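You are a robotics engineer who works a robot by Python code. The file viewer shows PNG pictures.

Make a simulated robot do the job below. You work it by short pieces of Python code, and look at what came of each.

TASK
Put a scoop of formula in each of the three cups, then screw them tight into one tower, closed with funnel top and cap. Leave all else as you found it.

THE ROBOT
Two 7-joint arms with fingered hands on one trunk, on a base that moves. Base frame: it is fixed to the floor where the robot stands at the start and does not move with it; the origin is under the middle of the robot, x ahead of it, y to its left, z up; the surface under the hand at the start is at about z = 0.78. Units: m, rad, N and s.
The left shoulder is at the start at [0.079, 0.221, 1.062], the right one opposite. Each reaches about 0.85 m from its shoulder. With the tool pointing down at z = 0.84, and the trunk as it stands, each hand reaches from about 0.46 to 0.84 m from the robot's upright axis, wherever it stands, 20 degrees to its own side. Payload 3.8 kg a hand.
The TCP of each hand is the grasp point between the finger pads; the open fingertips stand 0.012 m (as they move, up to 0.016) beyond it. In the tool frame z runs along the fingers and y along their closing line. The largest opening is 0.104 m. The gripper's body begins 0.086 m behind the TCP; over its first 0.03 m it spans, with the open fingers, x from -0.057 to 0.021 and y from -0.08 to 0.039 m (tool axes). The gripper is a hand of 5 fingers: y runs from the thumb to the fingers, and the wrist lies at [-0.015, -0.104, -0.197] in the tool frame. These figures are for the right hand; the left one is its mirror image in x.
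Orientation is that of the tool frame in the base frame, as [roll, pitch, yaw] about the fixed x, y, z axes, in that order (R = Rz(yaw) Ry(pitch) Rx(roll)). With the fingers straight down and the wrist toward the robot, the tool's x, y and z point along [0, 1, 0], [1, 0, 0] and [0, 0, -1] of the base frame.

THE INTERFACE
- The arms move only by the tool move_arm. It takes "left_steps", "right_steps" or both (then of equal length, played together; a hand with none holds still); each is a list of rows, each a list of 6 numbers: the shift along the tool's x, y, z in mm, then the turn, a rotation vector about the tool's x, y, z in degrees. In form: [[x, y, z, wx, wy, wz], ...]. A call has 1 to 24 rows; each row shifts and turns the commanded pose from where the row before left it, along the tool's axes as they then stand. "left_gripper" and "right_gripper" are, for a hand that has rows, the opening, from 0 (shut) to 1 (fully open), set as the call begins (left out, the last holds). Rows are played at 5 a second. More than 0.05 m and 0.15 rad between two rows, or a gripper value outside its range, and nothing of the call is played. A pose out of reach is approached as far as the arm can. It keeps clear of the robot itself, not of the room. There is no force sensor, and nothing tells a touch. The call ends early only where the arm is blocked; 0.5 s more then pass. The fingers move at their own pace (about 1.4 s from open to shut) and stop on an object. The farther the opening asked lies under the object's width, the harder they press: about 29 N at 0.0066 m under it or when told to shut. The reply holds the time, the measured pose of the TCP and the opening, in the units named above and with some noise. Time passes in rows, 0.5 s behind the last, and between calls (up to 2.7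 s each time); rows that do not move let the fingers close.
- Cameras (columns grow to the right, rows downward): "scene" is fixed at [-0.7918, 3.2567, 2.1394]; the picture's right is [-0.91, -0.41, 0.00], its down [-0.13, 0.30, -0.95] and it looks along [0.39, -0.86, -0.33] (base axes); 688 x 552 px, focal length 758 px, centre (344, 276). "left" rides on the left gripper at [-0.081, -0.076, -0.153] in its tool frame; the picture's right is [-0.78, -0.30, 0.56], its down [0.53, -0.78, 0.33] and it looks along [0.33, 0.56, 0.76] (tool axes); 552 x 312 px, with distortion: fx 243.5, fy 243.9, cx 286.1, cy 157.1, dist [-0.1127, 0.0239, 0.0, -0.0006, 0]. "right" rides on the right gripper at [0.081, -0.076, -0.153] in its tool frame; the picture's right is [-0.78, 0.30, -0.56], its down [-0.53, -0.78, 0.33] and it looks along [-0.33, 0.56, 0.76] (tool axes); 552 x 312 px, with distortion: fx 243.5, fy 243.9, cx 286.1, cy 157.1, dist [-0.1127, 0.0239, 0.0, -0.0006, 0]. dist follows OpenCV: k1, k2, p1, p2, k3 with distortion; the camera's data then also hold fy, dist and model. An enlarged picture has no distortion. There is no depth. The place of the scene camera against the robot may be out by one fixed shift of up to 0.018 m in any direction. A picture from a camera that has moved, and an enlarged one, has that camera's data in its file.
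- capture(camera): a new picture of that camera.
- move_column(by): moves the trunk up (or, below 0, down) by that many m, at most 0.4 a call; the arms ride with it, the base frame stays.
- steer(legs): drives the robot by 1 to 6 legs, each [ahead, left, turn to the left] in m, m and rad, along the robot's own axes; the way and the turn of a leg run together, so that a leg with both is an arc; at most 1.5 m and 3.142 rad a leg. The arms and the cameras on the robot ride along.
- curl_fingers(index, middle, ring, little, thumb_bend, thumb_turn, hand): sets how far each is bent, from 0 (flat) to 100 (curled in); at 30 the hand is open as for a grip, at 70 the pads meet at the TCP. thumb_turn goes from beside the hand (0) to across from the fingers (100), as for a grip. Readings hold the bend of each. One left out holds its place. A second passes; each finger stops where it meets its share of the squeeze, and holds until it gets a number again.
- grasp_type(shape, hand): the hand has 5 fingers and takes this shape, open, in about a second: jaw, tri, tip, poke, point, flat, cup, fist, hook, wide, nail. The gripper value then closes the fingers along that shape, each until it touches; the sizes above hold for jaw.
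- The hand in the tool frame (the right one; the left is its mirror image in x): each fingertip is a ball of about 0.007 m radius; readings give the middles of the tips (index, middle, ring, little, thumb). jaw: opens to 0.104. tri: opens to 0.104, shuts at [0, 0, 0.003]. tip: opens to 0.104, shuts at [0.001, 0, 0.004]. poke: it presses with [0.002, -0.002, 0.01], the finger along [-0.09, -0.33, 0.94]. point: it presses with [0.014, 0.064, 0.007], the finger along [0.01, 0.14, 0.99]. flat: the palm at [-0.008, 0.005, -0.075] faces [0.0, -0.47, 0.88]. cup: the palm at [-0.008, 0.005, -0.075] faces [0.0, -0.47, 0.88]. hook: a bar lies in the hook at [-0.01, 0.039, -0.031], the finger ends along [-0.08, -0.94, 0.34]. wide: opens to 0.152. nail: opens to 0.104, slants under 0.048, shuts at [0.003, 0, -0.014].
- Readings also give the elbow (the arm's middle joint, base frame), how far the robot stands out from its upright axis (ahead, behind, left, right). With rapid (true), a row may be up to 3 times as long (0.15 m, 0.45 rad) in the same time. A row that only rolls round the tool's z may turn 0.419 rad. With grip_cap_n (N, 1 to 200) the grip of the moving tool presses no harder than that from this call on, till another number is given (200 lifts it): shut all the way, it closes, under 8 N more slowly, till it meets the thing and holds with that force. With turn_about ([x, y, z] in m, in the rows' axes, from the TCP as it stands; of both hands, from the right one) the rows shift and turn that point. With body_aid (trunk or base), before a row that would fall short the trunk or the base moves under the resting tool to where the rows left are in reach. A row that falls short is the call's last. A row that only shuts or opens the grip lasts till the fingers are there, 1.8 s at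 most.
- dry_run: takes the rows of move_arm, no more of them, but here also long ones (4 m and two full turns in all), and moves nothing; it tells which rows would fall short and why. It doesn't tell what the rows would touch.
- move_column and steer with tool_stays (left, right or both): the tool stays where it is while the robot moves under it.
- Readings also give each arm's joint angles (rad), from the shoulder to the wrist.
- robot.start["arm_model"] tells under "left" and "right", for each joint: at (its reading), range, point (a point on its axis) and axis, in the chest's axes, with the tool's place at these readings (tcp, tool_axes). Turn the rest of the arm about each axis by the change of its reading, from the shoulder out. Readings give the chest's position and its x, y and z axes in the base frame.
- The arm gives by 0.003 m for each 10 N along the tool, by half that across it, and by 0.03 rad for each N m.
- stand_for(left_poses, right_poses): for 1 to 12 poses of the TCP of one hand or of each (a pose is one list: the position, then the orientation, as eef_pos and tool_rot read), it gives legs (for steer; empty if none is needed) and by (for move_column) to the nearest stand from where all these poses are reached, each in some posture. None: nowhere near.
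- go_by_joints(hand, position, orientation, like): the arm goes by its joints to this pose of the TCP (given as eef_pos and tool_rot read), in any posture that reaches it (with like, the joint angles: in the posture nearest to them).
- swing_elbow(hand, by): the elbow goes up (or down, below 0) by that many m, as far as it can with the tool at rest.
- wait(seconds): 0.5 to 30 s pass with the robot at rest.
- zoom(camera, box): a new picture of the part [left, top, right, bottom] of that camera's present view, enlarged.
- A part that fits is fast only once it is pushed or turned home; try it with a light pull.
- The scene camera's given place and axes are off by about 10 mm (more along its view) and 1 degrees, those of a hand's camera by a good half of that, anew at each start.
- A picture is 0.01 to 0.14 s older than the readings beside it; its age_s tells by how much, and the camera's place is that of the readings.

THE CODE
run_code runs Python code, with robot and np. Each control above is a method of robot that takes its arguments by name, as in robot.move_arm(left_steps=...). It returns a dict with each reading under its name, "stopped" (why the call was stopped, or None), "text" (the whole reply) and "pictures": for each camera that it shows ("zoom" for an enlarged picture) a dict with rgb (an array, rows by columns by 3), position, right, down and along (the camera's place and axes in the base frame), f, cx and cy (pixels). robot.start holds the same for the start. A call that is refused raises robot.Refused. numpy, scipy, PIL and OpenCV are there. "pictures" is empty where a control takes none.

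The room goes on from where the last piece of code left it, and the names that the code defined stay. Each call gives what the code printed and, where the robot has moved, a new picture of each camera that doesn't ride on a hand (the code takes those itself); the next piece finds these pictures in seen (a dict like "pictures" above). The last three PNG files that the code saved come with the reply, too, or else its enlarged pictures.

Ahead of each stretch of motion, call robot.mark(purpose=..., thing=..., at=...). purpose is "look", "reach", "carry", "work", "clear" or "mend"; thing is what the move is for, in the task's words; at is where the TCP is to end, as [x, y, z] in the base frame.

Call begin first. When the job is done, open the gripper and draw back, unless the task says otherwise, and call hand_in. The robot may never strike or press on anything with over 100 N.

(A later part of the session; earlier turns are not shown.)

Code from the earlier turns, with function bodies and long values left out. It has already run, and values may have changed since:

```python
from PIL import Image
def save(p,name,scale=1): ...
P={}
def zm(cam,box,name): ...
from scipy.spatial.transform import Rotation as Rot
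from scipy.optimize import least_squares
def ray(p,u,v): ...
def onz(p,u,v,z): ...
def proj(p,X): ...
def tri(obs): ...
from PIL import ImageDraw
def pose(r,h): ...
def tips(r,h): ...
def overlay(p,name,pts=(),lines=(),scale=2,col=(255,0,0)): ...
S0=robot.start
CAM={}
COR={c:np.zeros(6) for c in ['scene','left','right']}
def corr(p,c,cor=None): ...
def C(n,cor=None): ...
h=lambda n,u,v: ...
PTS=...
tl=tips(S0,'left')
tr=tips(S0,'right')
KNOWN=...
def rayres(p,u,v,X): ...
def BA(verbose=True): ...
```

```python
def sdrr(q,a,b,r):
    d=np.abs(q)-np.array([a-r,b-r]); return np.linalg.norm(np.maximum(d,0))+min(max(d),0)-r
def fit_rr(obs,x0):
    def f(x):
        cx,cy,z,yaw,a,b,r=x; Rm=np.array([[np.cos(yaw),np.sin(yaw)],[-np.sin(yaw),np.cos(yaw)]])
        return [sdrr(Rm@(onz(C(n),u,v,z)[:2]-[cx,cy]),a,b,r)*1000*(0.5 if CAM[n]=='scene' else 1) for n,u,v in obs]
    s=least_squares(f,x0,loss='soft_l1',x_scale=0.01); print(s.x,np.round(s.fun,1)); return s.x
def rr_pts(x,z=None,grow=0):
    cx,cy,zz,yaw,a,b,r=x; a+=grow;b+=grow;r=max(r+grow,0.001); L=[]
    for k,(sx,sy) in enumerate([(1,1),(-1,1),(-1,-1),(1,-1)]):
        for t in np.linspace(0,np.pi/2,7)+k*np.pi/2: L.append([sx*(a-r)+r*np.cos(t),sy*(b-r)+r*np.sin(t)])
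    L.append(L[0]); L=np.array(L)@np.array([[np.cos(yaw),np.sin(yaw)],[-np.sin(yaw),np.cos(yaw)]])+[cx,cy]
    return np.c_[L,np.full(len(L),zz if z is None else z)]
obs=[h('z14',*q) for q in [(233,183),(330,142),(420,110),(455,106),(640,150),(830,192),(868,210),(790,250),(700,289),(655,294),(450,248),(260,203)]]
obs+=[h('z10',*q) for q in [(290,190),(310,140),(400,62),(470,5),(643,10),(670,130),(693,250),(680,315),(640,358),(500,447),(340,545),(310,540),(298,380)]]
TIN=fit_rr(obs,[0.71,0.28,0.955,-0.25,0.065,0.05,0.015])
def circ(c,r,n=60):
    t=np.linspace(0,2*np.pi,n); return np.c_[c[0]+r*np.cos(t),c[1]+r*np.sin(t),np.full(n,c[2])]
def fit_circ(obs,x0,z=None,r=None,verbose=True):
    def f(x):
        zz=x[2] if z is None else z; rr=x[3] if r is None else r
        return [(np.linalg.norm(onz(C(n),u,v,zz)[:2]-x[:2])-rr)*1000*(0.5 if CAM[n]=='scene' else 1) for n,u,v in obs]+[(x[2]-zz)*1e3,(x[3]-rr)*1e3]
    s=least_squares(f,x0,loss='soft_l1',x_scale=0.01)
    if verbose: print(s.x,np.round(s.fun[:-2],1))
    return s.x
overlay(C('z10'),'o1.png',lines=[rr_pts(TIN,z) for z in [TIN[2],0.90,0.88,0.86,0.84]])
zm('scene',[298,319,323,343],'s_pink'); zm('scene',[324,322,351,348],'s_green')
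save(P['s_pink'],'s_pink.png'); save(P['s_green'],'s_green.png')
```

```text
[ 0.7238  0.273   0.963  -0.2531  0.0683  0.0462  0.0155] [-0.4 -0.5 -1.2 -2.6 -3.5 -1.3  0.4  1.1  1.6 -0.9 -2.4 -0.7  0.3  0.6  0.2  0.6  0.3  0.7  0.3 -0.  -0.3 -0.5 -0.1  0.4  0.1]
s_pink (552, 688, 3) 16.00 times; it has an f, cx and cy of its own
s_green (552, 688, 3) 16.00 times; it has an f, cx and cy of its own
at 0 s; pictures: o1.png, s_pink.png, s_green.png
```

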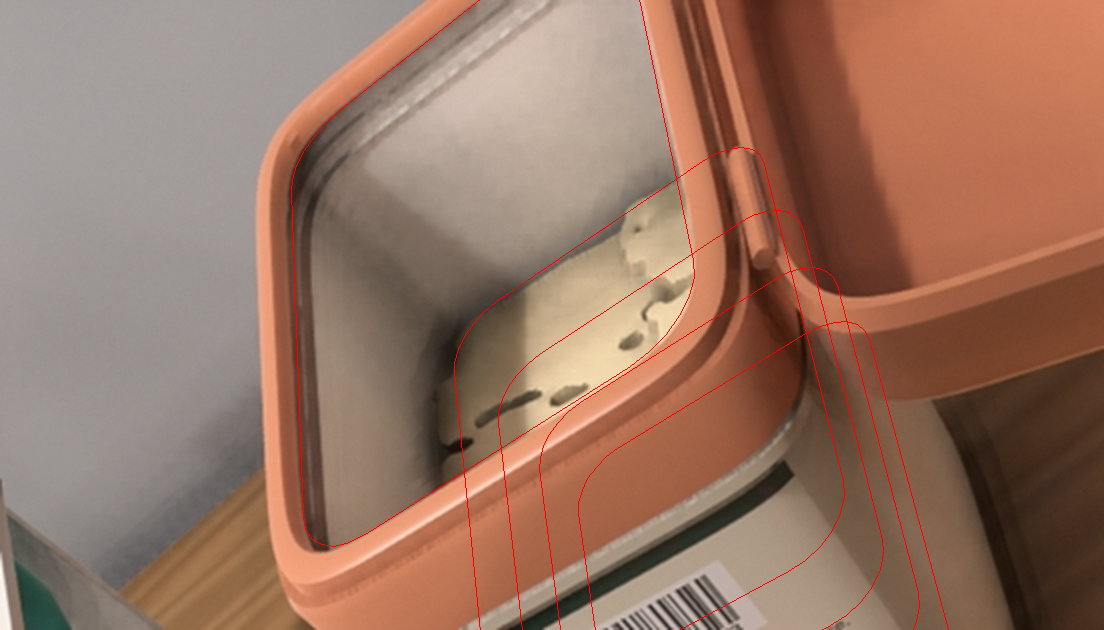

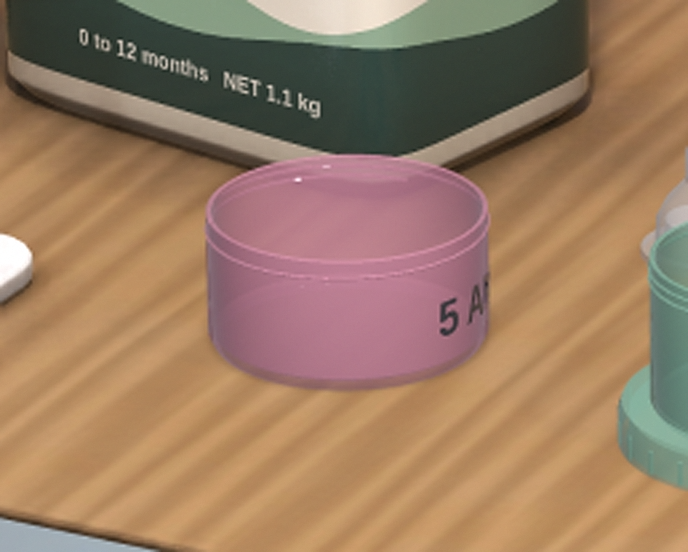

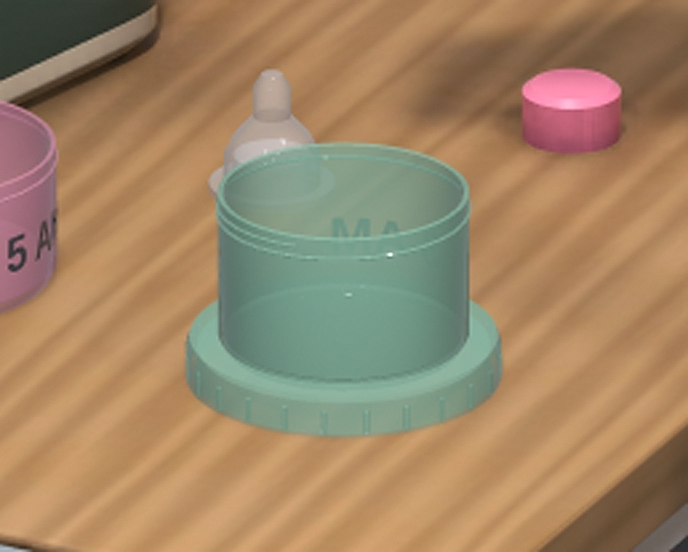

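```python
o=lambda n,L:[(n,)+tuple(q) for q in L]
o2=lambda n,L:[h(n,*q) for q in L]
print('pink rim'); PINK=fit_circ(o('s_pink',[(206,210),(489,210),(348,154),(348,263),(250,249),(450,247),(260,167),(440,169)])+o('z7',[(136,175),(150,115),(240,59),(275,76),(297,130),(280,195),(240,232),(190,243),(150,220)]),[0.63,0.44,0.83,0.04])
print('pink bottom'); pb=fit_circ(o('s_pink',[(348,389),(250,373),(450,372)])+o('z7',[(338,160),(320,215),(280,252),(330,120)]),[0.63,0.44,0.78,0.04],r=PINK[3]-0.001)
print('green rim'); GREEN=fit_circ(o('s_green',[(217,193),(470,193),(343,143),(343,241),(260,229),(430,228),(260,157),(425,156)])+o('z8',[(222,69),(260,80),(295,125),(305,175),(292,225),(180,85),(155,115)]),[0.49,0.45,0.84,0.035])
print('green skirt bottom'); gb=fit_circ(o('s_green',[(343,437),(240,421),(450,419),(186,372),(502,372)])+o('z8',[(394,180),(385,130),(350,85),(380,240),(360,270)]),[0.49,0.45,0.78,0.044])
print('green skirt top'); gt=fit_circ(o('s_green',[(343,405),(240,389),(450,388),(189,342),(499,342)])+o('z8',[(378,180),(370,135),(340,90),(366,235),(290,63)]),[0.49,0.45,0.79,0.044])
print('cap top'); CAP=fit_circ(o('s_green',[(523,91),(621,91),(572,111)])+o('z9',[(192,163),(340,163),(266,96),(266,231),(215,115),(318,212)]),[0.5,0.265,0.795,0.014])
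print('cap bot'); fit_circ(o('s_green',[(523,133),(621,133),(572,153)])+o('z9',[(350,180),(280,245),(330,226)]),[0.5,0.265,0.78,0.014])
print('spout'); SP=fit_circ(o2('z12',[(455,160),(480,113),(535,100),(610,120),(660,168),(662,212),(630,243),(580,249),(500,225)])+o2('z14',[(954,538),(926,523),(926,556)]),[0.7,0.124,0.83,0.012])
print('funnel bottom'); FB=fit_circ(o2('z12',[(260,370),(330,475),(460,555),(610,580),(750,555),(830,475)])+o2('z15',[(965,314),(920,302),(1030,295),(1075,245)])+o2('z14',[(940,757),(1010,745),(1048,712)]),[0.7,0.124,0.78,0.037])
print('yellow rim'); YE=fit_circ(o('z6',[(415,240),(400,200),(370,176),(330,168),(290,178),(240,215),(212,270),(207,305),(413,290)])+o2('z13',[(836,672),(860,652),(910,643),(860,690),(910,698),(955,693)]),[0.52,-0.13,0.85,0.032])
print('yellow skirt top'); fit_circ(o('z6',[(137,300),(150,235),(200,168),(270,135),(330,143)])+o2('z13',[(811,803),(850,833),(910,841),(960,838)]),[0.52,-0.13,0.79,0.04])
print('yellow skirt bot'); fit_circ(o2('z13',[(811,828),(850,858),(910,866),(960,862)]),[0.52,-0.13,0.79,0.04],z=0.78)
for q in [(197,185),(250,130),(650,342),(672,296)]: print(onz(C('z11'),q[0]/2,q[1]/2,0.786),onz(C('z11'),q[0]/2,q[1]/2,0.81))
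```

```text
pink rim
Traceback (most recent call last):
  File "code11", line 4, in <module>
    print('pink rim'); PINK=fit_circ(o('s_pink',[(206,210),(489,210),(348,154),(348,263),(250,249),(450,247),(260,167),(440,169)])+o('z7',[(136,175),(150,115),(240,59),(275,76),(297,130),(280,195),(240,232),(190,243),(150,220)]),[0.63,0.44,0.83,0.04])
                            ~~~~~~~~^^^^^^^^^^^^^^^^^^^^^^^^^^^^^^^^^^^^^^^^^^^^^^^^^^^^^^^^^^^^^^^^^^^^^^^^^^^^^^^^^^^^^^^^^^^^^^^^^^^^^^^^^^^^^^^^^^^^^^^^^^^^^^^^^^^^^^^^^^^^^^^^^^^^^^^^^^^^^^^^^^^^^^^^^^^^^^^^^^^^^^^^^^^^^^^^^^^^^^^^^^^^^^^^^^^^^^^
  File "code10", line 24, in fit_circ
    s=least_squares(f,x0,loss='soft_l1',x_scale=0.01)
  File "code10", line 23, in f
    return [(np.linalg.norm(onz(C(n),u,v,zz)[:2]-x[:2])-rr)*1000*(0.5 if CAM[n]=='scene' else 1) for n,u,v in obs]+[(x[2]-zz)*1e3,(x[3]-rr)*1e3]
                                ~^^^
  File "code9", line 11, in C
    def C(n,cor=None): return corr(P[n],CAM[n],cor)
                                        ~~~^^^
KeyError: 's_pink'
at 0 s; pictures: none, as the robot has not moved
```

```python
def zm(cam,box,name,scale=1):
    z=robot.zoom(camera=cam,box=[int(b) for b in box]); p=z['pictures']['zoom']; save(p,name+'.png',scale); P[name]=p; CAM[name]=cam; return p
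def cap(cam,name,scale=2):
    z=robot.capture(camera=cam); p=z['pictures'][cam]; save(p,name+'.png',scale); P[name]=p; CAM[name]=cam; return p
CAM['s_pink']=CAM['s_green']='scene'
print('pink rim'); PINK=fit_circ(o('s_pink',[(206,210),(489,210),(348,154),(348,263),(250,249),(450,247),(260,167),(440,169)])+o('z7',[(136,175),(150,115),(240,59),(275,76),(297,130),(280,195),(240,232),(190,243),(150,220)]),[0.63,0.44,0.83,0.04])
print('pink bottom'); pb=fit_circ(o('s_pink',[(348,389),(250,373),(450,372)])+o('z7',[(338,160),(320,215),(280,252),(330,120)]),[0.63,0.44,0.78,0.04],r=PINK[3]-0.001)
print('green rim'); GREEN=fit_circ(o('s_green',[(217,193),(470,193),(343,143),(343,241),(260,229),(430,228),(260,157),(425,156)])+o('z8',[(222,69),(260,80),(295,125),(305,175),(292,225),(180,85),(155,115)]),[0.49,0.45,0.84,0.035])
print('green skirt bottom'); gb=fit_circ(o('s_green',[(343,437),(240,421),(450,419),(186,372),(502,372)])+o('z8',[(394,180),(385,130),(350,85),(380,240),(360,270)]),[0.49,0.45,0.78,0.044])
print('green skirt top'); gt=fit_circ(o('s_green',[(343,405),(240,389),(450,388),(189,342),(499,342)])+o('z8',[(378,180),(370,135),(340,90),(366,235),(290,63)]),[0.49,0.45,0.79,0.044])
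print('cap top'); CAP=fit_circ(o('s_green',[(523,91),(621,91),(572,111)])+o('z9',[(192,163),(340,163),(266,96),(266,231),(215,115),(318,212)]),[0.5,0.265,0.795,0.014])
print('cap bot'); fit_circ(o('s_green',[(523,133),(621,133),(572,153)])+o('z9',[(350,180),(280,245),(330,226)]),[0.5,0.265,0.78,0.014])
print('spout'); SP=fit_circ(o2('z12',[(455,160),(480,113),(535,100),(610,120),(660,168),(662,212),(630,243),(580,249),(500,225)])+o2('z14',[(954,538),(926,523),(926,556)]),[0.7,0.124,0.83,0.012])
print('funnel bottom'); FB=fit_circ(o2('z12',[(260,370),(330,475),(460,555),(610,580),(750,555),(830,475)])+o2('z15',[(965,314),(920,302),(1030,295),(1075,245)])+o2('z14',[(940,757),(1010,745),(1048,712)]),[0.7,0.124,0.78,0.037])
print('yellow rim'); YE=fit_circ(o('z6',[(415,240),(400,200),(370,176),(330,168),(290,178),(240,215),(212,270),(207,305),(413,290)])+o2('z13',[(836,672),(860,652),(910,643),(860,690),(910,698),(955,693)]),[0.52,-0.13,0.85,0.032])
print('yellow skirt top'); fit_circ(o('z6',[(137,300),(150,235),(200,168),(270,135),(330,143)])+o2('z13',[(811,803),(850,833),(910,841),(960,838)]),[0.52,-0.13,0.79,0.04])
print('yellow skirt bot'); fit_circ(o2('z13',[(811,828),(850,858),(910,866),(960,862)]),[0.52,-0.13,0.79,0.04],z=0.78)
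for q in [(197,185),(250,130),(650,342),(672,296)]: print(onz(C('z11'),q[0]/2,q[1]/2,0.786),onz(C('z11'),q[0]/2,q[1]/2,0.81))
```

```text
pink rim
[0.6277 0.4336 0.8236 0.0407] [-0.8 -0.  -0.2 -0.4 -0.9  0.6 -0.3 -1.1  1.2  2.4 -0.4 -0.4  1.2  2.  -0.3 -1.5 -0.2]
pink bottom
[0.6306 0.4352 0.7858 0.0397] [ 0.4 -1.5  2.   0.1 -0.2 -0.5 -0.1]
green rim
[0.4884 0.4481 0.8377 0.0353] [-0.4  0.  -0.1 -0.3 -0.5  0.1 -0.5 -0.5 -0.  -0.2 -0.1  0.7 -0.1  0.4  0.5]
green skirt bottom
[0.4893 0.449  0.783  0.0422] [ 0.1 -0.4  0.6  0.2  1.5  0.1  0.4 -0.2 -0.5 -0.4]
green skirt top
[0.4887 0.4512 0.7941 0.0431] [ 0.3 -0.6  0.9 -1.   0.7  0.   0.1 -0.4 -1.1  1.1]
cap top
[0.4997 0.2641 0.7964 0.0145] [-0.4  0.2  0.1  0.1 -0.1  0.  -0.1  0.1  0. ]
cap bot
[0.4992 0.2643 0.7833 0.014 ] [ 0.   0.2  0.  -0.  -0.  -0.1]
spout
[0.6994 0.1253 0.8288 0.0111] [-0.2 -0.1  0.   0.1 -0.1 -0.2  0.1 -0.1  0.2 -0.4  0.5  0.4]
funnel bottom
[0.6991 0.1249 0.7836 0.0342] [ 0.1 -0.3 -0.1 -0.3  0.5  0.1  0.6 -0.4  1.6 -0.4 -0.5  0.  -0.7]
yellow rim
[ 0.5208 -0.1067  0.8442  0.0305] [ 0.5  0.6 -0.3 -0.7 -0.5  0.7  0.4 -0.1 -0.1  0.3 -0.5 -0.2  0.4  0.  -1.5]
yellow skirt top
[ 0.5201 -0.1079  0.7918  0.0396] [ 0.1  0.3 -0.4 -0.7  0.2  0.7  0.8  0.  -0.6]
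yellow skirt bot
[ 0.5249 -0.1093  0.78    0.0371] [ 0. -0.  0. -0.]
[0.692  0.0478 0.786 ] [0.6799 0.0443 0.81  ]
[0.7038 0.0472 0.786 ] [0.6909 0.0438 0.81  ]
[ 0.71   -0.0148  0.786 ] [ 0.6966 -0.0136  0.81  ]
[ 0.719  -0.0138  0.786 ] [ 0.7049 -0.0127  0.81  ]
at 0 s; pictures: none, as the robot has not moved
```

```python
zm('scene',[333,244,379,299],'s_hand',2)
T=pose(S0,'left')
def inplane(n,u,v,T,xp):
    o_,d=ray(C(n),u,v); oi=T[:3,:3].T@(o_-T[:3,3]); di=T[:3,:3].T@d; return oi+di*(xp-oi[0])/di[0]
# grid overlay in the tool plane x=0
L=[]
for y in np.arange(-0.1,0.101,0.02): L.append(np.array([[0,y,-0.2],[0,y,0.02]])@T[:3,:3].T+T[:3,3])
for z in np.arange(-0.2,0.021,0.02): L.append(np.array([[0,-0.1,z],[0,0.1,z]])@T[:3,:3].T+T[:3,3])
overlay(C('s_hand'),'o1.png',lines=L,pts=[T[:3,3]]+list(tips(S0,'left')))
for nm,n,u,v,z in [('purple','z13',927/2,963/2,0.785),('bottle','z13',561/2,718/2,0.783),('clear teat','z1',486,254,0.785),('edge','z1',350,468,0.782),('edge','z1',595,287,0.782),('left edge','z1',0,395,0.782),('warmer top','z2',232,128,0.94),('bottle2 top','z2',85,143,0.98),('rack base','z2',122,490,0.785),('dome','z2',20,410,0.783)]:
    print(nm,onz(C(n),u,v,z))
print('bottle top',tri([(C('z13'),588/2,430/2),(C('r0'),693/2,360/2)]))
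print('warmer top',tri([(C('z2'),232,128),(C('r0'),548/2,10/2)]))
print('lid corner',tri([(C('z14'),1170/2,225/2),(C('z15'),1040/2,55/2),(C('z16'),170/2,275/2)]))
zm('scene',[400,180,560,500],'s_rob')
```

```text
purple [0.4653 0.0261 0.785 ]
bottle [ 0.6891 -0.1631  0.783 ]
clear teat [0.4582 0.1865 0.785 ]
edge [0.3965 0.5891 0.782 ]
edge [0.3574 0.2093 0.782 ]
left edge [0.6842 0.5742 0.782 ]
warmer top [0.8386 0.0227 0.94  ]
bottle2 top [0.8754 0.2124 0.98  ]
rack base [0.7336 0.4296 0.785 ]
dome [0.8883 0.311  0.783 ]
bottle top (array([ 0.6945, -0.1799,  0.8989]), [0.0107, 0.0107])
warmer top (array([0.8401, 0.0189, 0.9378]), [0.0009, 0.0009])
lid corner (array([0.6214, 0.1336, 0.9243]), [0.003, 0.0029, 0.0015])
at 0 s; pictures: s_hand.png, o1.png, s_rob.png
```

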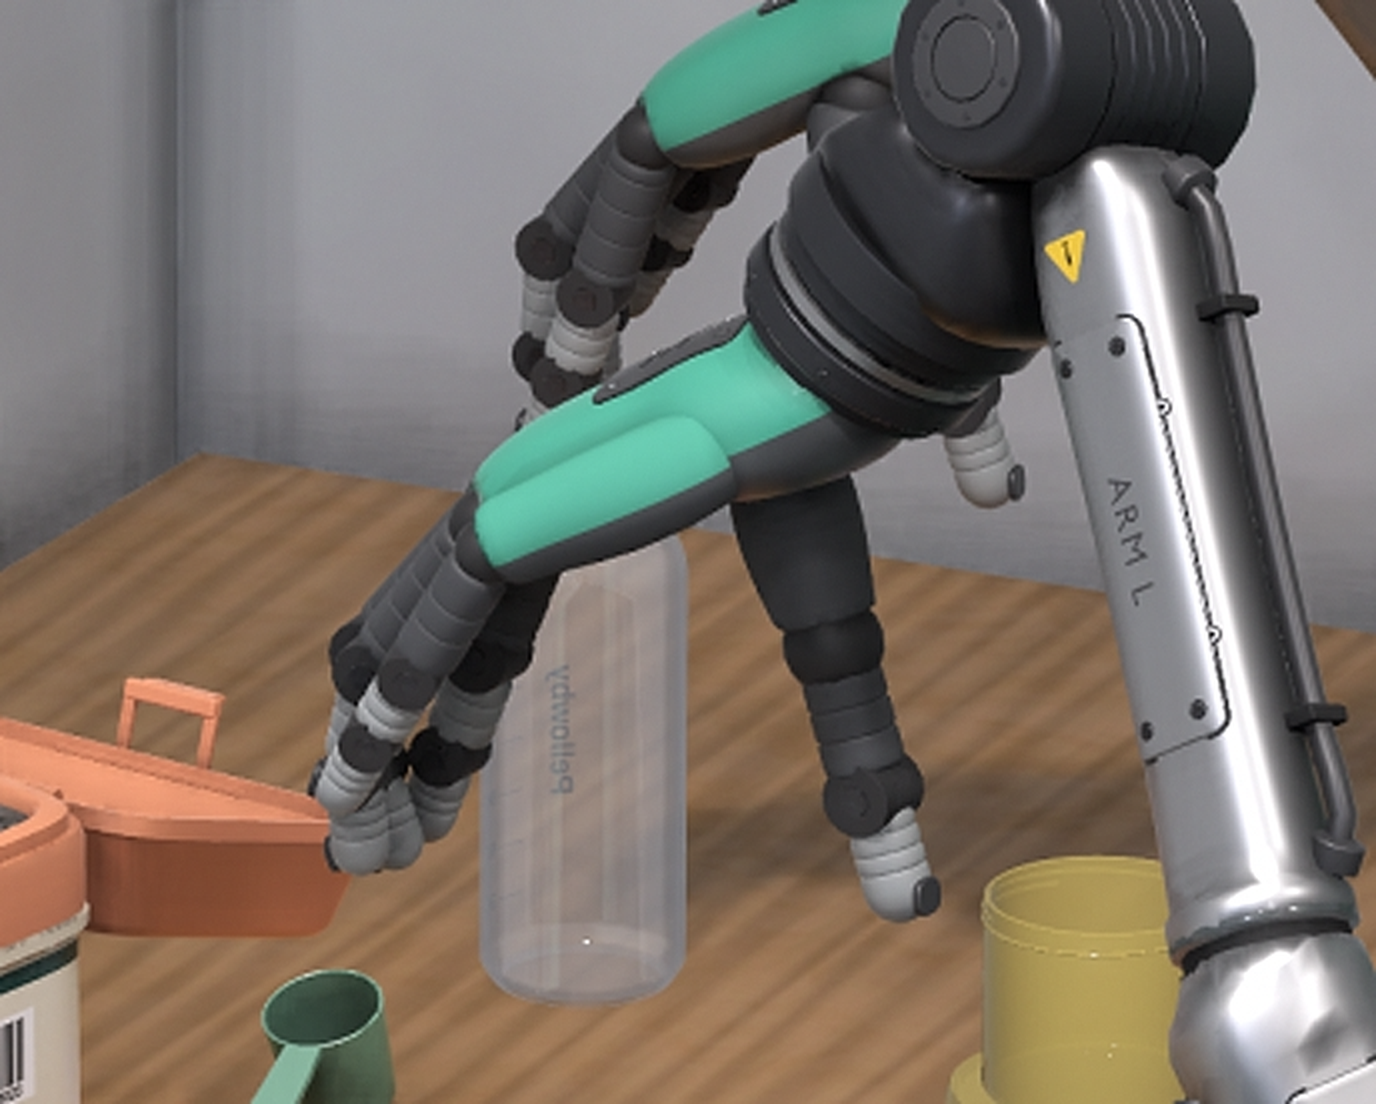

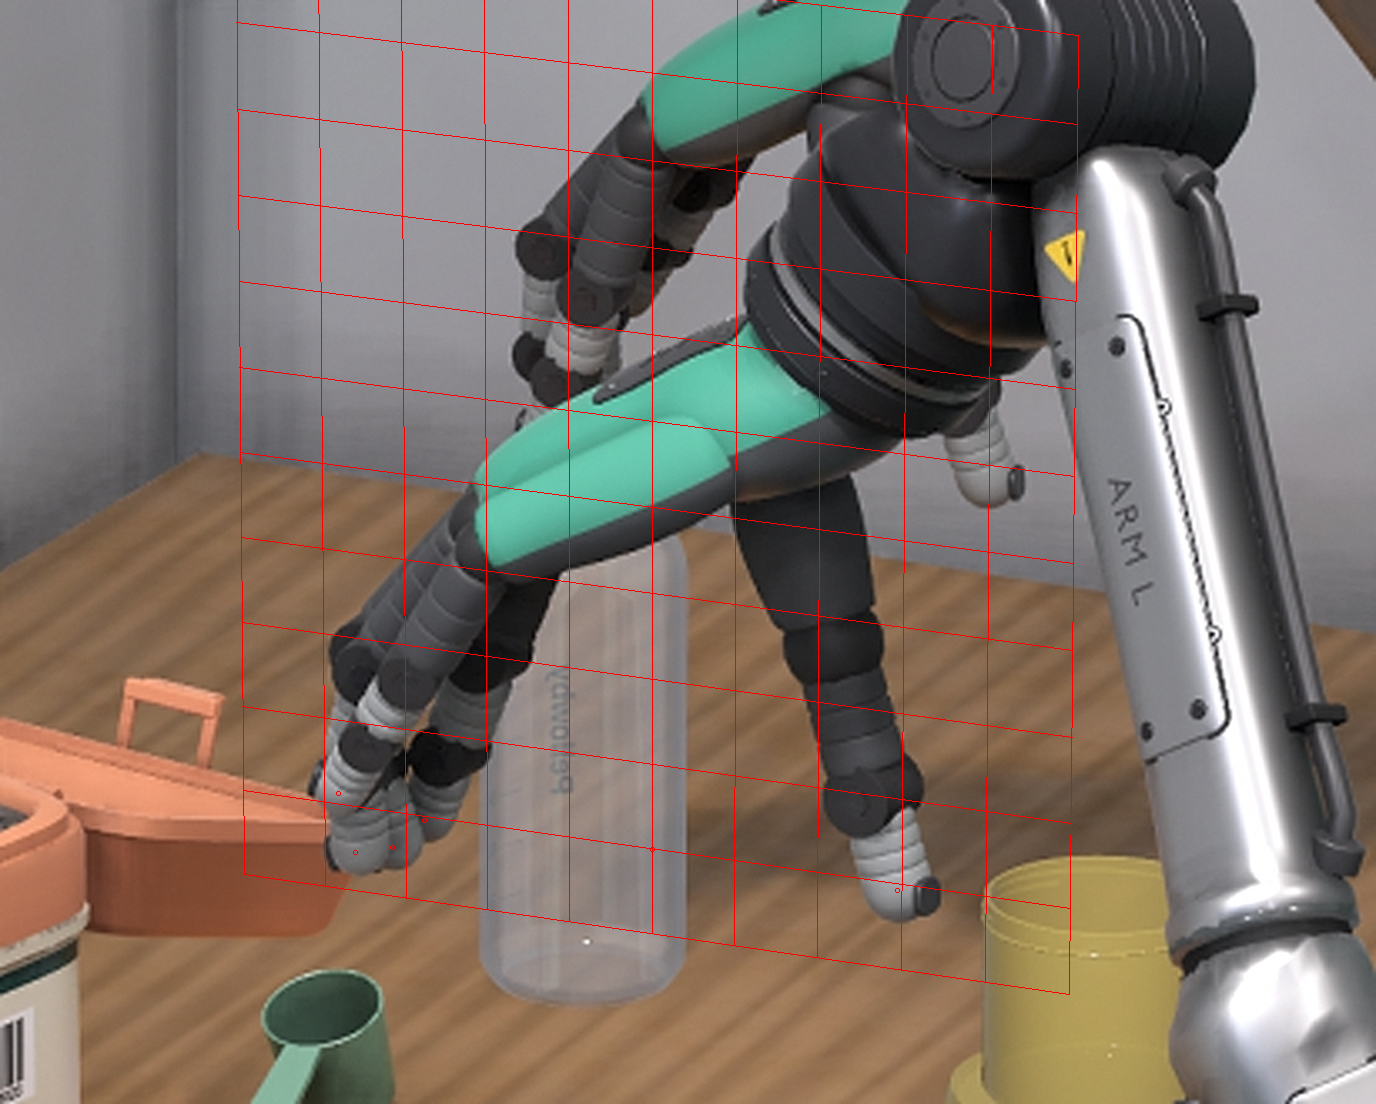

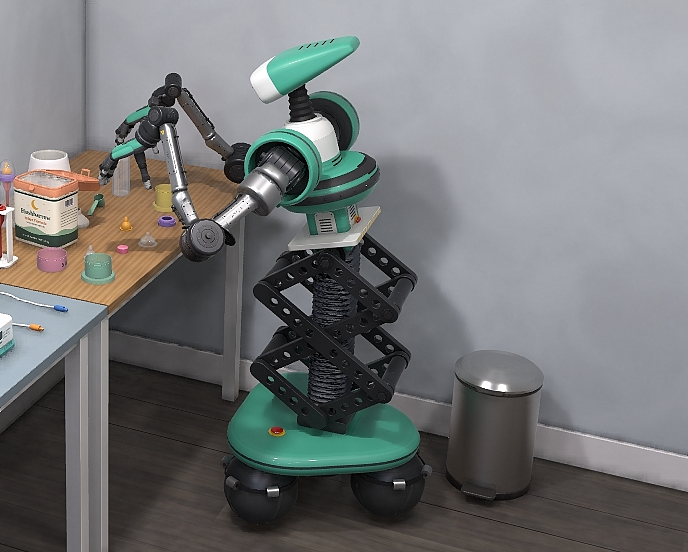

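```python
AM=robot.start['arm_model']
def chestT(r):
    T=np.eye(4); R=np.array(r['chest axes']).T; U,_,Vt=np.linalg.svd(R); T[:3,:3]=U@Vt; T[:3,3]=r['chest position']; return T
def rotm(a,t):
    K=np.array([[0,-a[2],a[1]],[a[2],0,-a[0]],[-a[1],a[0],0]]); return np.eye(3)+np.sin(t)*K+(1-np.cos(t))*K@K
ARM={}
for hd in ['left','right']:
    m=AM[hd]; ax=np.array(m['axis'],float); ax/=np.linalg.norm(ax,axis=1)[:,None]
    T0=np.eye(4); R=np.array(m['tool_axes']).T; U,_,Vt=np.linalg.svd(R); T0[:3,:3]=U@Vt; T0[:3,3]=m['tcp']
    ARM[hd]=dict(ax=ax,pt=np.array(m['point']),q0=np.array(m['at']),T0=T0,lo=np.array(m['range'])[:,0],hi=np.array(m['range'])[:,1])
def FK(hd,q,Tc,full=False):
    A=ARM[hd]; T=Tc.copy(); axs=[];pts=[]
    for i in range(7):
        axs.append(T[:3,:3]@A['ax'][i]); pts.append(T[:3,:3]@A['pt'][i]+T[:3,3])
        R=rotm(A['ax'][i],q[i]-A['q0'][i]); M=np.eye(4); M[:3,:3]=R; M[:3,3]=A['pt'][i]-R@A['pt'][i]; T=T@M
    T=T@A['T0']
    return (T,np.array(axs),np.array(pts)) if full else T
def IK(hd,Tg,Tc,q,iters=60,w=0.15):
    A=ARM[hd]; q=np.array(q,float); mid=(A['lo']+A['hi'])/2; hr=(A['hi']-A['lo'])/2
    for it in range(iters):
        T,axs,pts=FK(hd,q,Tc,True)
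        e=np.r_[Tg[:3,3]-T[:3,3],0.3*Rot.from_matrix(Tg[:3,:3]@T[:3,:3].T).as_rotvec()]
        J=np.r_[np.cross(axs,T[:3,3]-pts).T,0.3*axs.T]
        Ji=J.T@np.linalg.inv(J@J.T+1e-4*np.eye(6)); u=(q-mid)/hr
        dq=Ji@e+((np.eye(7)-Ji@J)@(-w*u**5/hr*3) if it<iters-10 else 0)
        s=np.abs(dq).max(); dq*=min(1,0.3/max(s,1e-9)); q=np.clip(q+dq,A['lo'],A['hi'])
    T,axs,pts=FK(hd,q,Tc,True)
    err=np.linalg.norm(Tg[:3,3]-T[:3,3])+0.3*np.linalg.norm(Rot.from_matrix(Tg[:3,:3]@T[:3,:3].T).as_rotvec())
    return q,err,np.minimum(q-A['lo'],A['hi']-q).min(),pts
Tc0=chestT(S0)
print(FK('left',S0['left_joint angles'],Tc0)-pose(S0,'left'))
RD=np.array([[0,1,0],[1,0,0],[0,0,-1.]])
def Rz(d): return Rot.from_euler('z',d,degrees=True).as_matrix()
def Rx(d): return Rot.from_euler('x',d,degrees=True).as_matrix()
def Ry(d): return Rot.from_euler('y',d,degrees=True).as_matrix()
def mk(p,R): T=np.eye(4); T[:3,:3]=R; T[:3,3]=p; return T
def stand(dx=0,dy=0,dz=0,yaw=0):
    return mk([dx,dy,dz],Rz(yaw))@Tc0
def scoopT(b,yaw,phi,roll=0,L=0.072):
    R=Rz(yaw)@Ry(-(90-phi))@RD@Rz(roll); return mk(np.array(b)-R[:,2]*L,R)
def chk(hd,Ts,Tc,q=None,lab=''):
    q=np.array(S0[hd+'_joint angles']) if q is None else q; out=[]
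    for T in Ts:
        q,e,m,pts=IK(hd,T,Tc,q); out.append('%s(m%.2f e%.2f)'%('X' if e>0.003 else 'ok',m,pts[3][2]))
    print(lab,' '.join(out),np.round(q,2)); return q
for st in [(0,0,0),(0,0,0.15),(0.06,0,0.15),(0.06,0.1,0.2),(0.08,0.1,0.28)]:
    Tc=stand(*st); print('stand',st)
    q=chk('left',[scoopT([0.69,0.27,1.0],-14.5,60),scoopT([0.69,0.27,0.98],-14.5,90),scoopT([0.69,0.27,0.88],-14.5,90),scoopT([0.77,0.25,0.89],-14.5,50),scoopT([0.77,0.25,1.0],-14.5,20)],Tc,lab='tin')
    for nm,b,yaw in [('pink',[0.629,0.434,0.86],0),('green',[0.489,0.449,0.875],0),('yel',[0.521,-0.107,0.88],-45)]:
        chk('left',[scoopT(b,yaw,30,r) for r in [0,-50,-100,-150]],Tc,q,lab=nm)
    chk('right',[mk([0.702,-0.03,0.80],Rz(y)@RD) for y in [0,30]],Tc,lab='bowl')
```

```text
[[ 0.0011  0.     -0.001  -0.0004]
 [ 0.     -0.0011  0.0008  0.0007]
 [ 0.0008 -0.001  -0.      0.0012]
 [ 0.      0.      0.      0.    ]]
stand (0, 0, 0)
tin ok(m0.70 e0.97) ok(m0.57 e1.09) ok(m0.77 e1.06) ok(m0.85 e1.00) ok(m0.73 e0.89) [ 0.71  0.84 -0.3   1.79 -0.17 -0.14  1.09]
pink ok(m0.50 e0.88) ok(m0.33 e0.79) ok(m0.34 e0.79) ok(m0.12 e0.83) [ 0.84 -0.08  0.5   2.   -0.42 -1.88  2.05]
green ok(m0.21 e0.91) X(m0.00 e0.84) X(m0.00 e0.79) X(m0.00 e0.81) [ 0.3   0.44  0.6   2.44  0.36 -2.01  2.5 ]
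yel ok(m0.21 e0.83) ok(m0.16 e0.78) ok(m0.24 e0.78) X(m0.00 e0.82) [ 0.6  -0.34 -0.68  2.13 -0.37 -2.01  2.47]
bowl ok(m0.59 e0.95) ok(m0.70 e0.97) [ 1.43  0.3  -1.09  1.11  0.97 -1.07  0.19]
stand (0, 0, 0.15)
tin ok(m0.64 e1.03) ok(m0.70 e1.14) ok(m0.93 e1.11) ok(m1.03 e1.05) ok(m0.95 e0.98) [ 0.49  0.56 -0.19  1.56  0.11  0.19  0.5 ]
pink ok(m0.87 e0.98) ok(m0.35 e0.92) ok(m0.57 e0.92) ok(m0.45 e0.93) [ 0.44  0.05  0.4   1.88 -0.14 -1.54  2.34]
green ok(m0.57 e1.02) ok(m0.34 e0.96) ok(m0.16 e0.96) ok(m0.19 e0.93) [-0.01  0.1   0.57  2.33  0.14 -1.61  2.36]
yel ok(m0.57 e0.94) ok(m0.21 e0.95) ok(m0.45 e0.92) ok(m0.27 e0.93) [ 0.29 -0.14 -0.71  2.04 -0.34 -1.66  2.58]
bowl ok(m0.48 e1.05) ok(m0.57 e1.07) [ 1.25  0.17 -1.11  0.8   0.91 -0.77  0.04]
stand (0.06, 0, 0.15)
tin ok(m0.40 e1.02) ok(m0.69 e1.14) ok(m0.87 e1.12) ok(m0.76 e1.06) ok(m0.71 e0.96) [ 0.24  0.51 -0.02  1.8  -0.29  0.16  0.84]
pink ok(m0.72 e0.97) ok(m0.38 e0.93) ok(m0.38 e0.93) ok(m0.42 e0.92) [ 0.24  0.06  0.44  2.09 -0.05 -1.57  2.35]
green ok(m0.51 e1.01) ok(m0.26 e1.00) ok(m0.04 e0.99) ok(m0.04 e0.95) [-0.25  0.08  0.67  2.47  0.29 -1.53  2.38]
yel ok(m0.43 e0.94) ok(m0.20 e0.98) ok(m0.33 e0.93) ok(m0.25 e0.93) [ 0.06 -0.16 -0.79  2.2  -0.51 -1.65  2.53]
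bowl ok(m0.61 e1.01) ok(m0.74 e1.03) [ 1.08  0.34 -1.05  1.23  0.7  -0.89  0.26]
stand (0.06, 0.1, 0.2)
tin ok(m0.36 e1.04) ok(m0.68 e1.15) ok(m0.88 e1.13) ok(m0.81 e1.05) ok(m0.55 e0.97) [ 0.24  0.15 -0.07  1.74 -0.66  0.21  0.85]
pink ok(m0.57 e0.99) ok(m0.04 e0.99) X(m0.00 e1.00) X(m0.00 e1.35) [ 2.23 -0.4   2.57  2.14 -0.27 -0.48  0.29]
green ok(m0.48 e1.07) ok(m0.31 e1.07) ok(m0.10 e1.06) X(m0.00 e1.01) [-0.42 -0.04  0.27  2.51 -0.08 -1.35  2.58]
yel ok(m0.46 e0.97) ok(m0.23 e1.00) ok(m0.32 e0.97) ok(m0.15 e0.98) [ 0.2  -0.25 -0.94  1.81  2.6   1.53 -0.33]
bowl ok(m0.71 e1.03) ok(m0.84 e1.06) [ 0.91  0.44 -0.84  1.18  0.8  -0.8  -0.06]
stand (0.08, 0.1, 0.28)
tin ok(m0.39 e1.09) ok(m0.73 e1.17) ok(m0.91 e1.15) ok(m0.87 e1.08) ok(m0.56 e1.05) [ 0.19  0.16 -0.11  1.56 -0.21  0.41  0.38]
pink ok(m0.67 e1.08) ok(m0.55 e1.07) ok(m0.60 e1.07) X(m0.00 e1.05) [-0.01 -0.09  0.19  1.96  2.86  1.19 -0.54]
green ok(m0.54 e1.14) ok(m0.50 e1.14) ok(m0.35 e1.14) X(m0.00 e1.12) [-0.56  0.12  0.18  2.33  2.86  1.09 -0.32]
yel ok(m0.49 e1.05) ok(m0.42 e1.05) ok(m0.34 e1.05) ok(m0.22 e1.06) [ 0.12 -0.18 -0.95  1.67  2.56  1.33 -0.22]
bowl ok(m0.66 e1.10) ok(m0.79 e1.13) [ 0.88  0.39 -0.96  0.98  0.86 -0.58 -0.12]
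at 0 s; pictures: none, as the robot has not moved
```

```python
for st in [(0,0,0.15),(0,0,0.2)]:
    Tc=stand(*st); print('stand',st)
    q=chk('left',[scoopT([0.77,0.25,0.89],-14.5,50),scoopT([0.77,0.25,1.0],-14.5,20)],Tc,lab='tin')
    for nm,b,yaw in [('pink',[0.629,0.434,0.86],0),('green',[0.489,0.449,0.875],0),('green',[0.489,0.449,0.875],-20),('yel',[0.521,-0.107,0.88],-45),('yel',[0.521,-0.107,0.88],-65)]:
        chk('left',[scoopT(b,yaw,30,r) for r in [0,35,70,105,140]],Tc,q,lab=nm+' pron %d'%yaw)
        chk('left',[scoopT(b,yaw,30,-r) for r in [0,35,70,105,140]],Tc,q,lab=nm+' sup %d'%yaw)
    chk('right',[mk([0.702,-0.03,0.80],RD),mk([0.6,0.0,1.0],Rz(20)@RD@Ry(20)),mk([0.55,0.05,1.02],Rz(40)@RD@Ry(42))],Tc,lab='bowl')
    chk('left',[scoopT([0.55,0.05,1.02],-50,22)],Tc,q,lab='ho')
print('screwing range')
for st,tw in [((0,0.3,0.15),[0.50,0.43]),((0,0.3,0.25),[0.50,0.43]),((0.03,0.35,0.2),[0.50,0.43]),((0.05,0.3,0.2,20),[0.50,0.45]),((0.05,0.3,0.2,25),[0.629,0.434])]:
    Tc=stand(*st)
    for z in [0.86,0.94]:
        res={}
        for sgn in [1,-1]:
            q=np.array(S0['right_joint angles'])
            for y in np.arange(40,40+sgn*200,sgn*20):
                q,e,m,pts=IK('right',mk(tw+[z],Rz(y)@RD),Tc,q,iters=35)
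                if e>0.003: break
                res[y]=round(m,1)
        print(st,tw,z,{int(k):float(res[k]) for k in sorted(res)})
```

```text
stand (0, 0, 0.15)
tin ok(m0.98 e1.00) ok(m0.95 e1.01) [ 0.56  0.75 -0.41  1.56  0.93  0.28 -0.14]
pink pron 0 ok(m0.87 e1.03) ok(m0.98 e1.10) ok(m1.04 e1.15) ok(m1.00 e1.16) ok(m0.89 e1.17) [ 0.74  1.43 -0.79  1.62 -1.24  0.77  0.38]
pink sup 0 ok(m0.87 e1.03) ok(m0.47 e0.92) ok(m0.48 e0.92) ok(m0.56 e0.92) ok(m0.48 e0.93) [ 0.38  0.07  0.35  1.91 -0.19 -1.45  2.28]
green pron 0 ok(m0.47 e1.05) ok(m0.57 e1.04) ok(m0.71 e1.01) ok(m0.63 e1.03) ok(m0.49 e1.06) [-0.45  0.82  0.74  2.02 -1.65  1.26  0.35]
green sup 0 ok(m0.47 e1.05) ok(m0.41 e0.99) ok(m0.25 e0.96) ok(m0.15 e0.95) ok(m0.16 e0.93) [-0.07  0.1   0.52  2.35  0.06 -1.49  2.27]
green pron -20 ok(m0.57 e1.06) ok(m0.78 e1.05) ok(m0.65 e1.07) ok(m0.62 e1.10) ok(m0.64 e1.10) [-0.44  1.03  0.7   1.75 -1.37  1.37 -0.1 ]
green sup -20 ok(m0.57 e1.06) ok(m0.56 e1.03) ok(m0.42 e1.02) ok(m0.27 e0.97) ok(m0.29 e0.96) [-0.19  0.33  0.69  2.23  0.55 -1.35  2.  ]
yel pron -45 ok(m0.57 e0.95) ok(m0.61 e1.03) ok(m0.63 e1.11) ok(m0.61 e1.18) ok(m0.57 e1.15) [ 1.57  0.64 -1.67  1.94 -1.71  0.78  0.97]
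yel sup -45 ok(m0.57 e0.95) ok(m0.33 e0.94) ok(m0.47 e0.92) ok(m0.44 e0.92) ok(m0.29 e0.92) [ 0.26 -0.11 -0.75  2.05 -0.44 -1.59  2.48]
yel pron -65 ok(m0.77 e1.03) ok(m0.92 e1.06) ok(m0.98 e1.08) ok(m0.93 e1.10) ok(m0.79 e1.12) [ 1.43  0.61 -1.45  1.72 -1.42  1.06  0.3 ]
yel sup -65 ok(m0.77 e1.03) ok(m0.60 e0.95) ok(m0.45 e0.92) ok(m0.39 e0.92) ok(m0.43 e0.93) [ 0.39  0.1  -0.65  2.08  0.02 -1.51  2.22]
bowl ok(m0.48 e1.05) ok(m0.84 e1.09) ok(m0.87 e1.08) [ 1.24  0.47 -0.91  1.5   1.59 -1.11  0.27]
ho ok(m0.39 e1.09) [ 0.45  1.19 -0.69  2.12  0.77  0.44  0.24]
stand (0, 0, 0.2)
tin ok(m1.00 e1.05) ok(m1.08 e1.06) [ 0.61  0.76 -0.58  1.43  0.95  0.45 -0.12]
pink pron 0 ok(m1.04 e1.09) ok(m1.15 e1.13) ok(m1.18 e1.16) ok(m1.11 e1.19) ok(m0.98 e1.21) [ 0.88  1.38 -1.04  1.53 -1.19  0.67  0.28]
pink sup 0 ok(m1.04 e1.09) ok(m0.89 e1.02) ok(m0.59 e0.99) ok(m0.17 e0.97) ok(m0.01 e0.98) [ 0.39 -0.1   0.47  1.81  2.85  1.26 -0.99]
green pron 0 ok(m0.48 e1.13) ok(m0.53 e1.12) ok(m0.65 e1.09) ok(m0.73 e1.08) ok(m0.57 e1.10) [-0.44  0.8   0.62  1.94 -1.69  1.16  0.26]
green sup 0 ok(m0.48 e1.13) ok(m0.58 e1.05) ok(m0.21 e1.00) ok(m0.28 e1.00) ok(m0.26 e0.98) [-0.14  0.07  0.49  2.25  0.03 -1.32  2.3 ]
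green pron -20 ok(m0.73 e1.21) ok(m0.69 e1.21) ok(m0.73 e1.23) ok(m0.90 e1.27) ok(m0.74 e1.32) [ 0.24  1.83 -0.79  1.67 -0.35  0.74 -0.7 ]
green sup -20 ok(m0.73 e1.21) ok(m0.78 e1.23) ok(m0.56 e1.27) ok(m0.25 e1.31) ok(m0.08 e1.39) [-0.37  2.27 -0.57  2.13  2.79  0.54  1.62]
yel pron -45 ok(m0.73 e1.00) ok(m0.76 e1.06) ok(m0.75 e1.13) ok(m0.70 e1.19) ok(m0.65 e1.17) [ 1.44  0.62 -1.66  1.87 -1.8   0.74  0.92]
yel sup -45 ok(m0.73 e1.00) ok(m0.59 e0.98) ok(m0.61 e0.97) ok(m0.46 e0.97) ok(m0.20 e0.97) [ 0.16 -0.11 -0.71  1.97  2.66  1.41 -0.67]
yel pron -65 ok(m0.94 e1.06) ok(m1.05 e1.08) ok(m1.01 e1.10) ok(m0.99 e1.12) ok(m0.87 e1.14) [ 1.33  0.58 -1.45  1.64 -1.47  1.02  0.23]
yel sup -65 ok(m0.94 e1.06) ok(m0.76 e1.01) ok(m0.50 e0.97) ok(m0.50 e0.97) ok(m0.51 e0.97) [ 0.31  0.11 -0.64  1.99 -0.02 -1.35  2.2 ]
bowl ok(m0.39 e1.10) ok(m0.89 e1.12) ok(m0.85 e1.11) [ 1.15  0.45 -0.91  1.45  1.55 -1.06  0.19]
ho ok(m0.51 e1.13) [ 0.49  1.14 -0.82  2.    0.71  0.54  0.22]
screwing range
(0, 0.3, 0.15) [0.5, 0.43] 0.86 {-60: 0.0, -40: 0.2, -20: 0.3, 0: 0.4, 20: 0.5, 40: 0.5, 60: 0.6, 80: 0.6, 100: 0.5, 120: 0.4, 140: 0.2}
(0, 0.3, 0.15) [0.5, 0.43] 0.94 {-60: 0.1, -40: 0.2, -20: 0.3, 0: 0.4, 20: 0.5, 40: 0.5, 60: 0.6, 80: 0.6, 100: 0.6, 120: 0.5, 140: 0.3}
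(0, 0.3, 0.25) [0.5, 0.43] 0.86 {-40: 0.1, -20: 0.3, 0: 0.4, 20: 0.5, 40: 0.5, 60: 0.6, 80: 0.5, 100: 0.4, 120: 0.2}
(0, 0.3, 0.25) [0.5, 0.43] 0.94 {-60: 0.0, -40: 0.2, -20: 0.3, 0: 0.4, 20: 0.5, 40: 0.5, 60: 0.6, 80: 0.6, 100: 0.5, 120: 0.4, 140: 0.2}
(0.03, 0.35, 0.2) [0.5, 0.43] 0.86 {-40: 0.1, -20: 0.3, 0: 0.5, 20: 0.6, 40: 0.6, 60: 0.7, 80: 0.8, 100: 0.7, 120: 0.6, 140: 0.5, 160: 0.3, 180: 0.0}
(0.03, 0.35, 0.2) [0.5, 0.43] 0.94 {-100: 0.0, -80: 0.2, -60: 0.2, -40: 0.1, -20: 0.1, 0: 0.3, 20: 0.5, 40: 0.6, 60: 0.7, 80: 0.8, 100: 0.8, 120: 0.7, 140: 0.5, 160: 0.4, 180: 0.2, 200: 0.1, 220: 0.0}
(0.05, 0.3, 0.2, 20) [0.5, 0.45] 0.86 {-40: 0.1, -20: 0.2, 0: 0.4, 20: 0.6, 40: 0.6, 60: 0.6, 80: 0.7, 100: 0.8, 120: 0.8, 140: 0.7, 160: 0.5, 180: 0.4, 200: 0.3, 220: 0.2}
(0.05, 0.3, 0.2, 20) [0.5, 0.45] 0.94 {-20: 0.1, 0: 0.2, 20: 0.3, 40: 0.4, 60: 0.5, 80: 0.5, 100: 0.7, 120: 0.8, 140: 0.6, 160: 0.5, 180: 0.4, 200: 0.3, 220: 0.2}
(0.05, 0.3, 0.2, 25) [0.629, 0.434] 0.86 {-100: 0.0, -80: 0.0, -60: 0.1, -40: 0.2, -20: 0.3, 0: 0.5, 20: 0.7, 40: 0.8, 60: 0.9, 80: 1.0, 100: 0.9, 120: 0.7, 140: 0.5, 160: 0.2}
(0.05, 0.3, 0.2, 25) [0.629, 0.434] 0.94 {-40: 0.0, -20: 0.1, 0: 0.3, 20: 0.5, 40: 0.6, 60: 0.8, 80: 0.8, 100: 0.8, 120: 0.6, 140: 0.5, 160: 0.3, 180: 0.1}
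at 0 s; pictures: none, as the robot has not moved
```

```python
from scipy.spatial.transform import Slerp
ST={'r':S0}; cmd={'left':pose(S0,'left'),'right':pose(S0,'right')}
def upd(r,sync=()):
    ST['r']=r
    for hd in sync: cmd[hd]=pose(r,hd)
    if r.get('stopped'): print('STOPPED:',r['stopped'])
    return r
def now(hd): return pose(ST['r'],hd)
def ang(A,B): return np.linalg.norm(Rot.from_matrix(A[:3,:3].T@B[:3,:3]).as_rotvec())
def sample(T0,wps,v=0.2,w=0.65,n=None,sm=0.4):
    """wps: poses or (pose,v) or (pose,v,w); returns poses at 5 Hz on a smoothed path"""
    Ts=[T0]; t=[0.]
    for W in wps:
        vv,ww=v,w
        if isinstance(W,tuple):
            vv=W[1]; ww=W[2] if len(W)>2 else w; W=W[0]
        t.append(t[-1]+max(np.linalg.norm(W[:3,3]-Ts[-1][:3,3])/vv,ang(Ts[-1],W)/ww,1e-3)); Ts.append(W)
    t=np.array(t); tot=t[-1]+sm; N=n or int(np.ceil(tot/0.2-1e-6))
    sl=Slerp(t,Rot.from_matrix([T[:3,:3] for T in Ts])); Ps=np.array([T[:3,3] for T in Ts]); out=[]
    for k in range(1,N+1):
        tt=np.clip(k*tot/N-np.linspace(0,sm,9),0,t[-1])
        out.append(mk([np.interp(tt,t,Ps[:,i]).mean() for i in range(3)],sl(tt).mean().as_matrix()))
    out[-1]=Ts[-1].copy(); return out
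def torows(T0,Ts):
    rows=[]
    for T in Ts:
        D=np.linalg.inv(T0)@T; rows.append([round(float(a),4) for a in np.r_[D[:3,3]*1000,np.degrees(Rot.from_matrix(D[:3,:3]).as_rotvec())]]); T0=T
    return rows
def report(r,hds):
    for hd in hds:
        T=pose(r,hd); e=T[:3,3]-cmd[hd][:3,3]; er=np.degrees(Rot.from_matrix(T[:3,:3]@cmd[hd][:3,:3].T).as_rotvec())
        print(hd,'t',r['t'],'pos',T[:3,3],'err mm',np.round(e*1000,1),'rot err',np.round(er,1),'w',r[hd+'_width'],'q',np.round(r[hd+'_joint angles'],2),'elb',np.round(r[hd+'_elbow'],2))
def play(L=None,R=None,lg=None,rg=None,quiet=False,**kw):
    seq={k:list(v) for k,v in (('left',L),('right',R)) if v is not None}
    N=max(len(s) for s in seq.values())
    for s in seq.values(): s+= [s[-1]]*(N-len(s))
    nc=int(np.ceil(N/24)); per=int(np.ceil(N/nc))
    for i in range(0,N,per):
        a=dict(kw)
        for hd,s in seq.items():
            a[hd+'_steps']=torows(cmd[hd],s[i:i+per]); g=lg if hd=='left' else rg
            if g is not None and i==0: a[hd+'_gripper']=g
        r=robot.move_arm(**a)
        for hd,s in seq.items(): cmd[hd]=s[min(i+per,N)-1].copy()
        upd(r)
        if r['stopped']:
            print(r['text']); report(r,seq)
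            for hd in seq: cmd[hd]=pose(r,hd)
            raise RuntimeError('stopped')
    if not quiet: report(r,seq)
    return r
def go(hd,wps,g=None,v=0.2,w=0.65,sm=0.4,**kw):
    s=sample(cmd[hd],wps,v,w,sm=sm)
    return play(L=s,lg=g,**kw) if hd=='left' else play(R=s,rg=g,**kw)
def dry(hd,wps,T0=None):
    r=robot.dry_run(**{hd+'_steps':torows(cmd[hd] if T0 is None else T0,[W[0] if isinstance(W,tuple) else W for W in wps])}); print(hd,'dry:',r['text'][:600]); return r
def mark(p,thing,T): robot.mark(purpose=p,thing=thing,at=[round(float(a),4) for a in (T[:3,3] if np.ndim(T)==2 else T)])
Tpre=mk([0.702,-0.029,0.865],RD)
mark('reach','scoop',Tpre)
r=upd(robot.move_column(by=0.16,tool_stays='both'),['left','right']); print(r['text'])
```

```text
t: 3.0
left_eef_pos: [0.4591, 0.3268, 1.0049]
left_tool_rot: [3.142, 0.0, 1.572]
left_width: 0.1037
left_shape: jaw
left_bend: [30.0, 30.0, 30.0, 30.0, 30.0, 97.0]
left_fingertips: [[-0.0064, 0.0584, 0.0033], [0.0111, 0.0584, 0.0042], [0.0282, 0.0597, 0.0], [0.0434, 0.0569, -0.0193], [-0.0001, -0.0588, 0.0014]]
left_joint angles: [0.197, 0.763, 0.099, 2.138, 0.707, -1.555, 0.316]
left_elbow: [0.0829, 0.4249, 1.0327]
right_eef_pos: [0.6013, -0.0808, 0.962]
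right_tool_rot: [-3.14, -0.001, 1.57]
right_width: 0.1035
right_shape: jaw
right_bend: [30.0, 30.0, 30.0, 30.0, 30.0, 97.0]
right_fingertips: [[0.0063, 0.0581, 0.003], [-0.0115, 0.0591, 0.0037], [-0.0281, 0.0594, -0.0005], [-0.0435, 0.0571, -0.0191], [-0.0005, -0.0592, 0.002]]
right_joint angles: [0.752, 0.12, -0.497, 1.506, 0.129, -1.494, 0.485]
right_elbow: [0.2336, -0.2413, 1.031]
trunk travel left (down, up): [-0.31, 0.146]
robot x, y, heading: [-0.0035, 0.0014, -0.001]
stands out: [0.677, 0.323, 0.501, 0.31]
chest position: [-0.0131, -0.0021, 1.2391]
chest axes: [[0.9983, 0.0, -0.0581], [0.0, 1.0, -0.0001], [0.0581, 0.0001, 0.9983]]
at 3 s; pictures: scene
```

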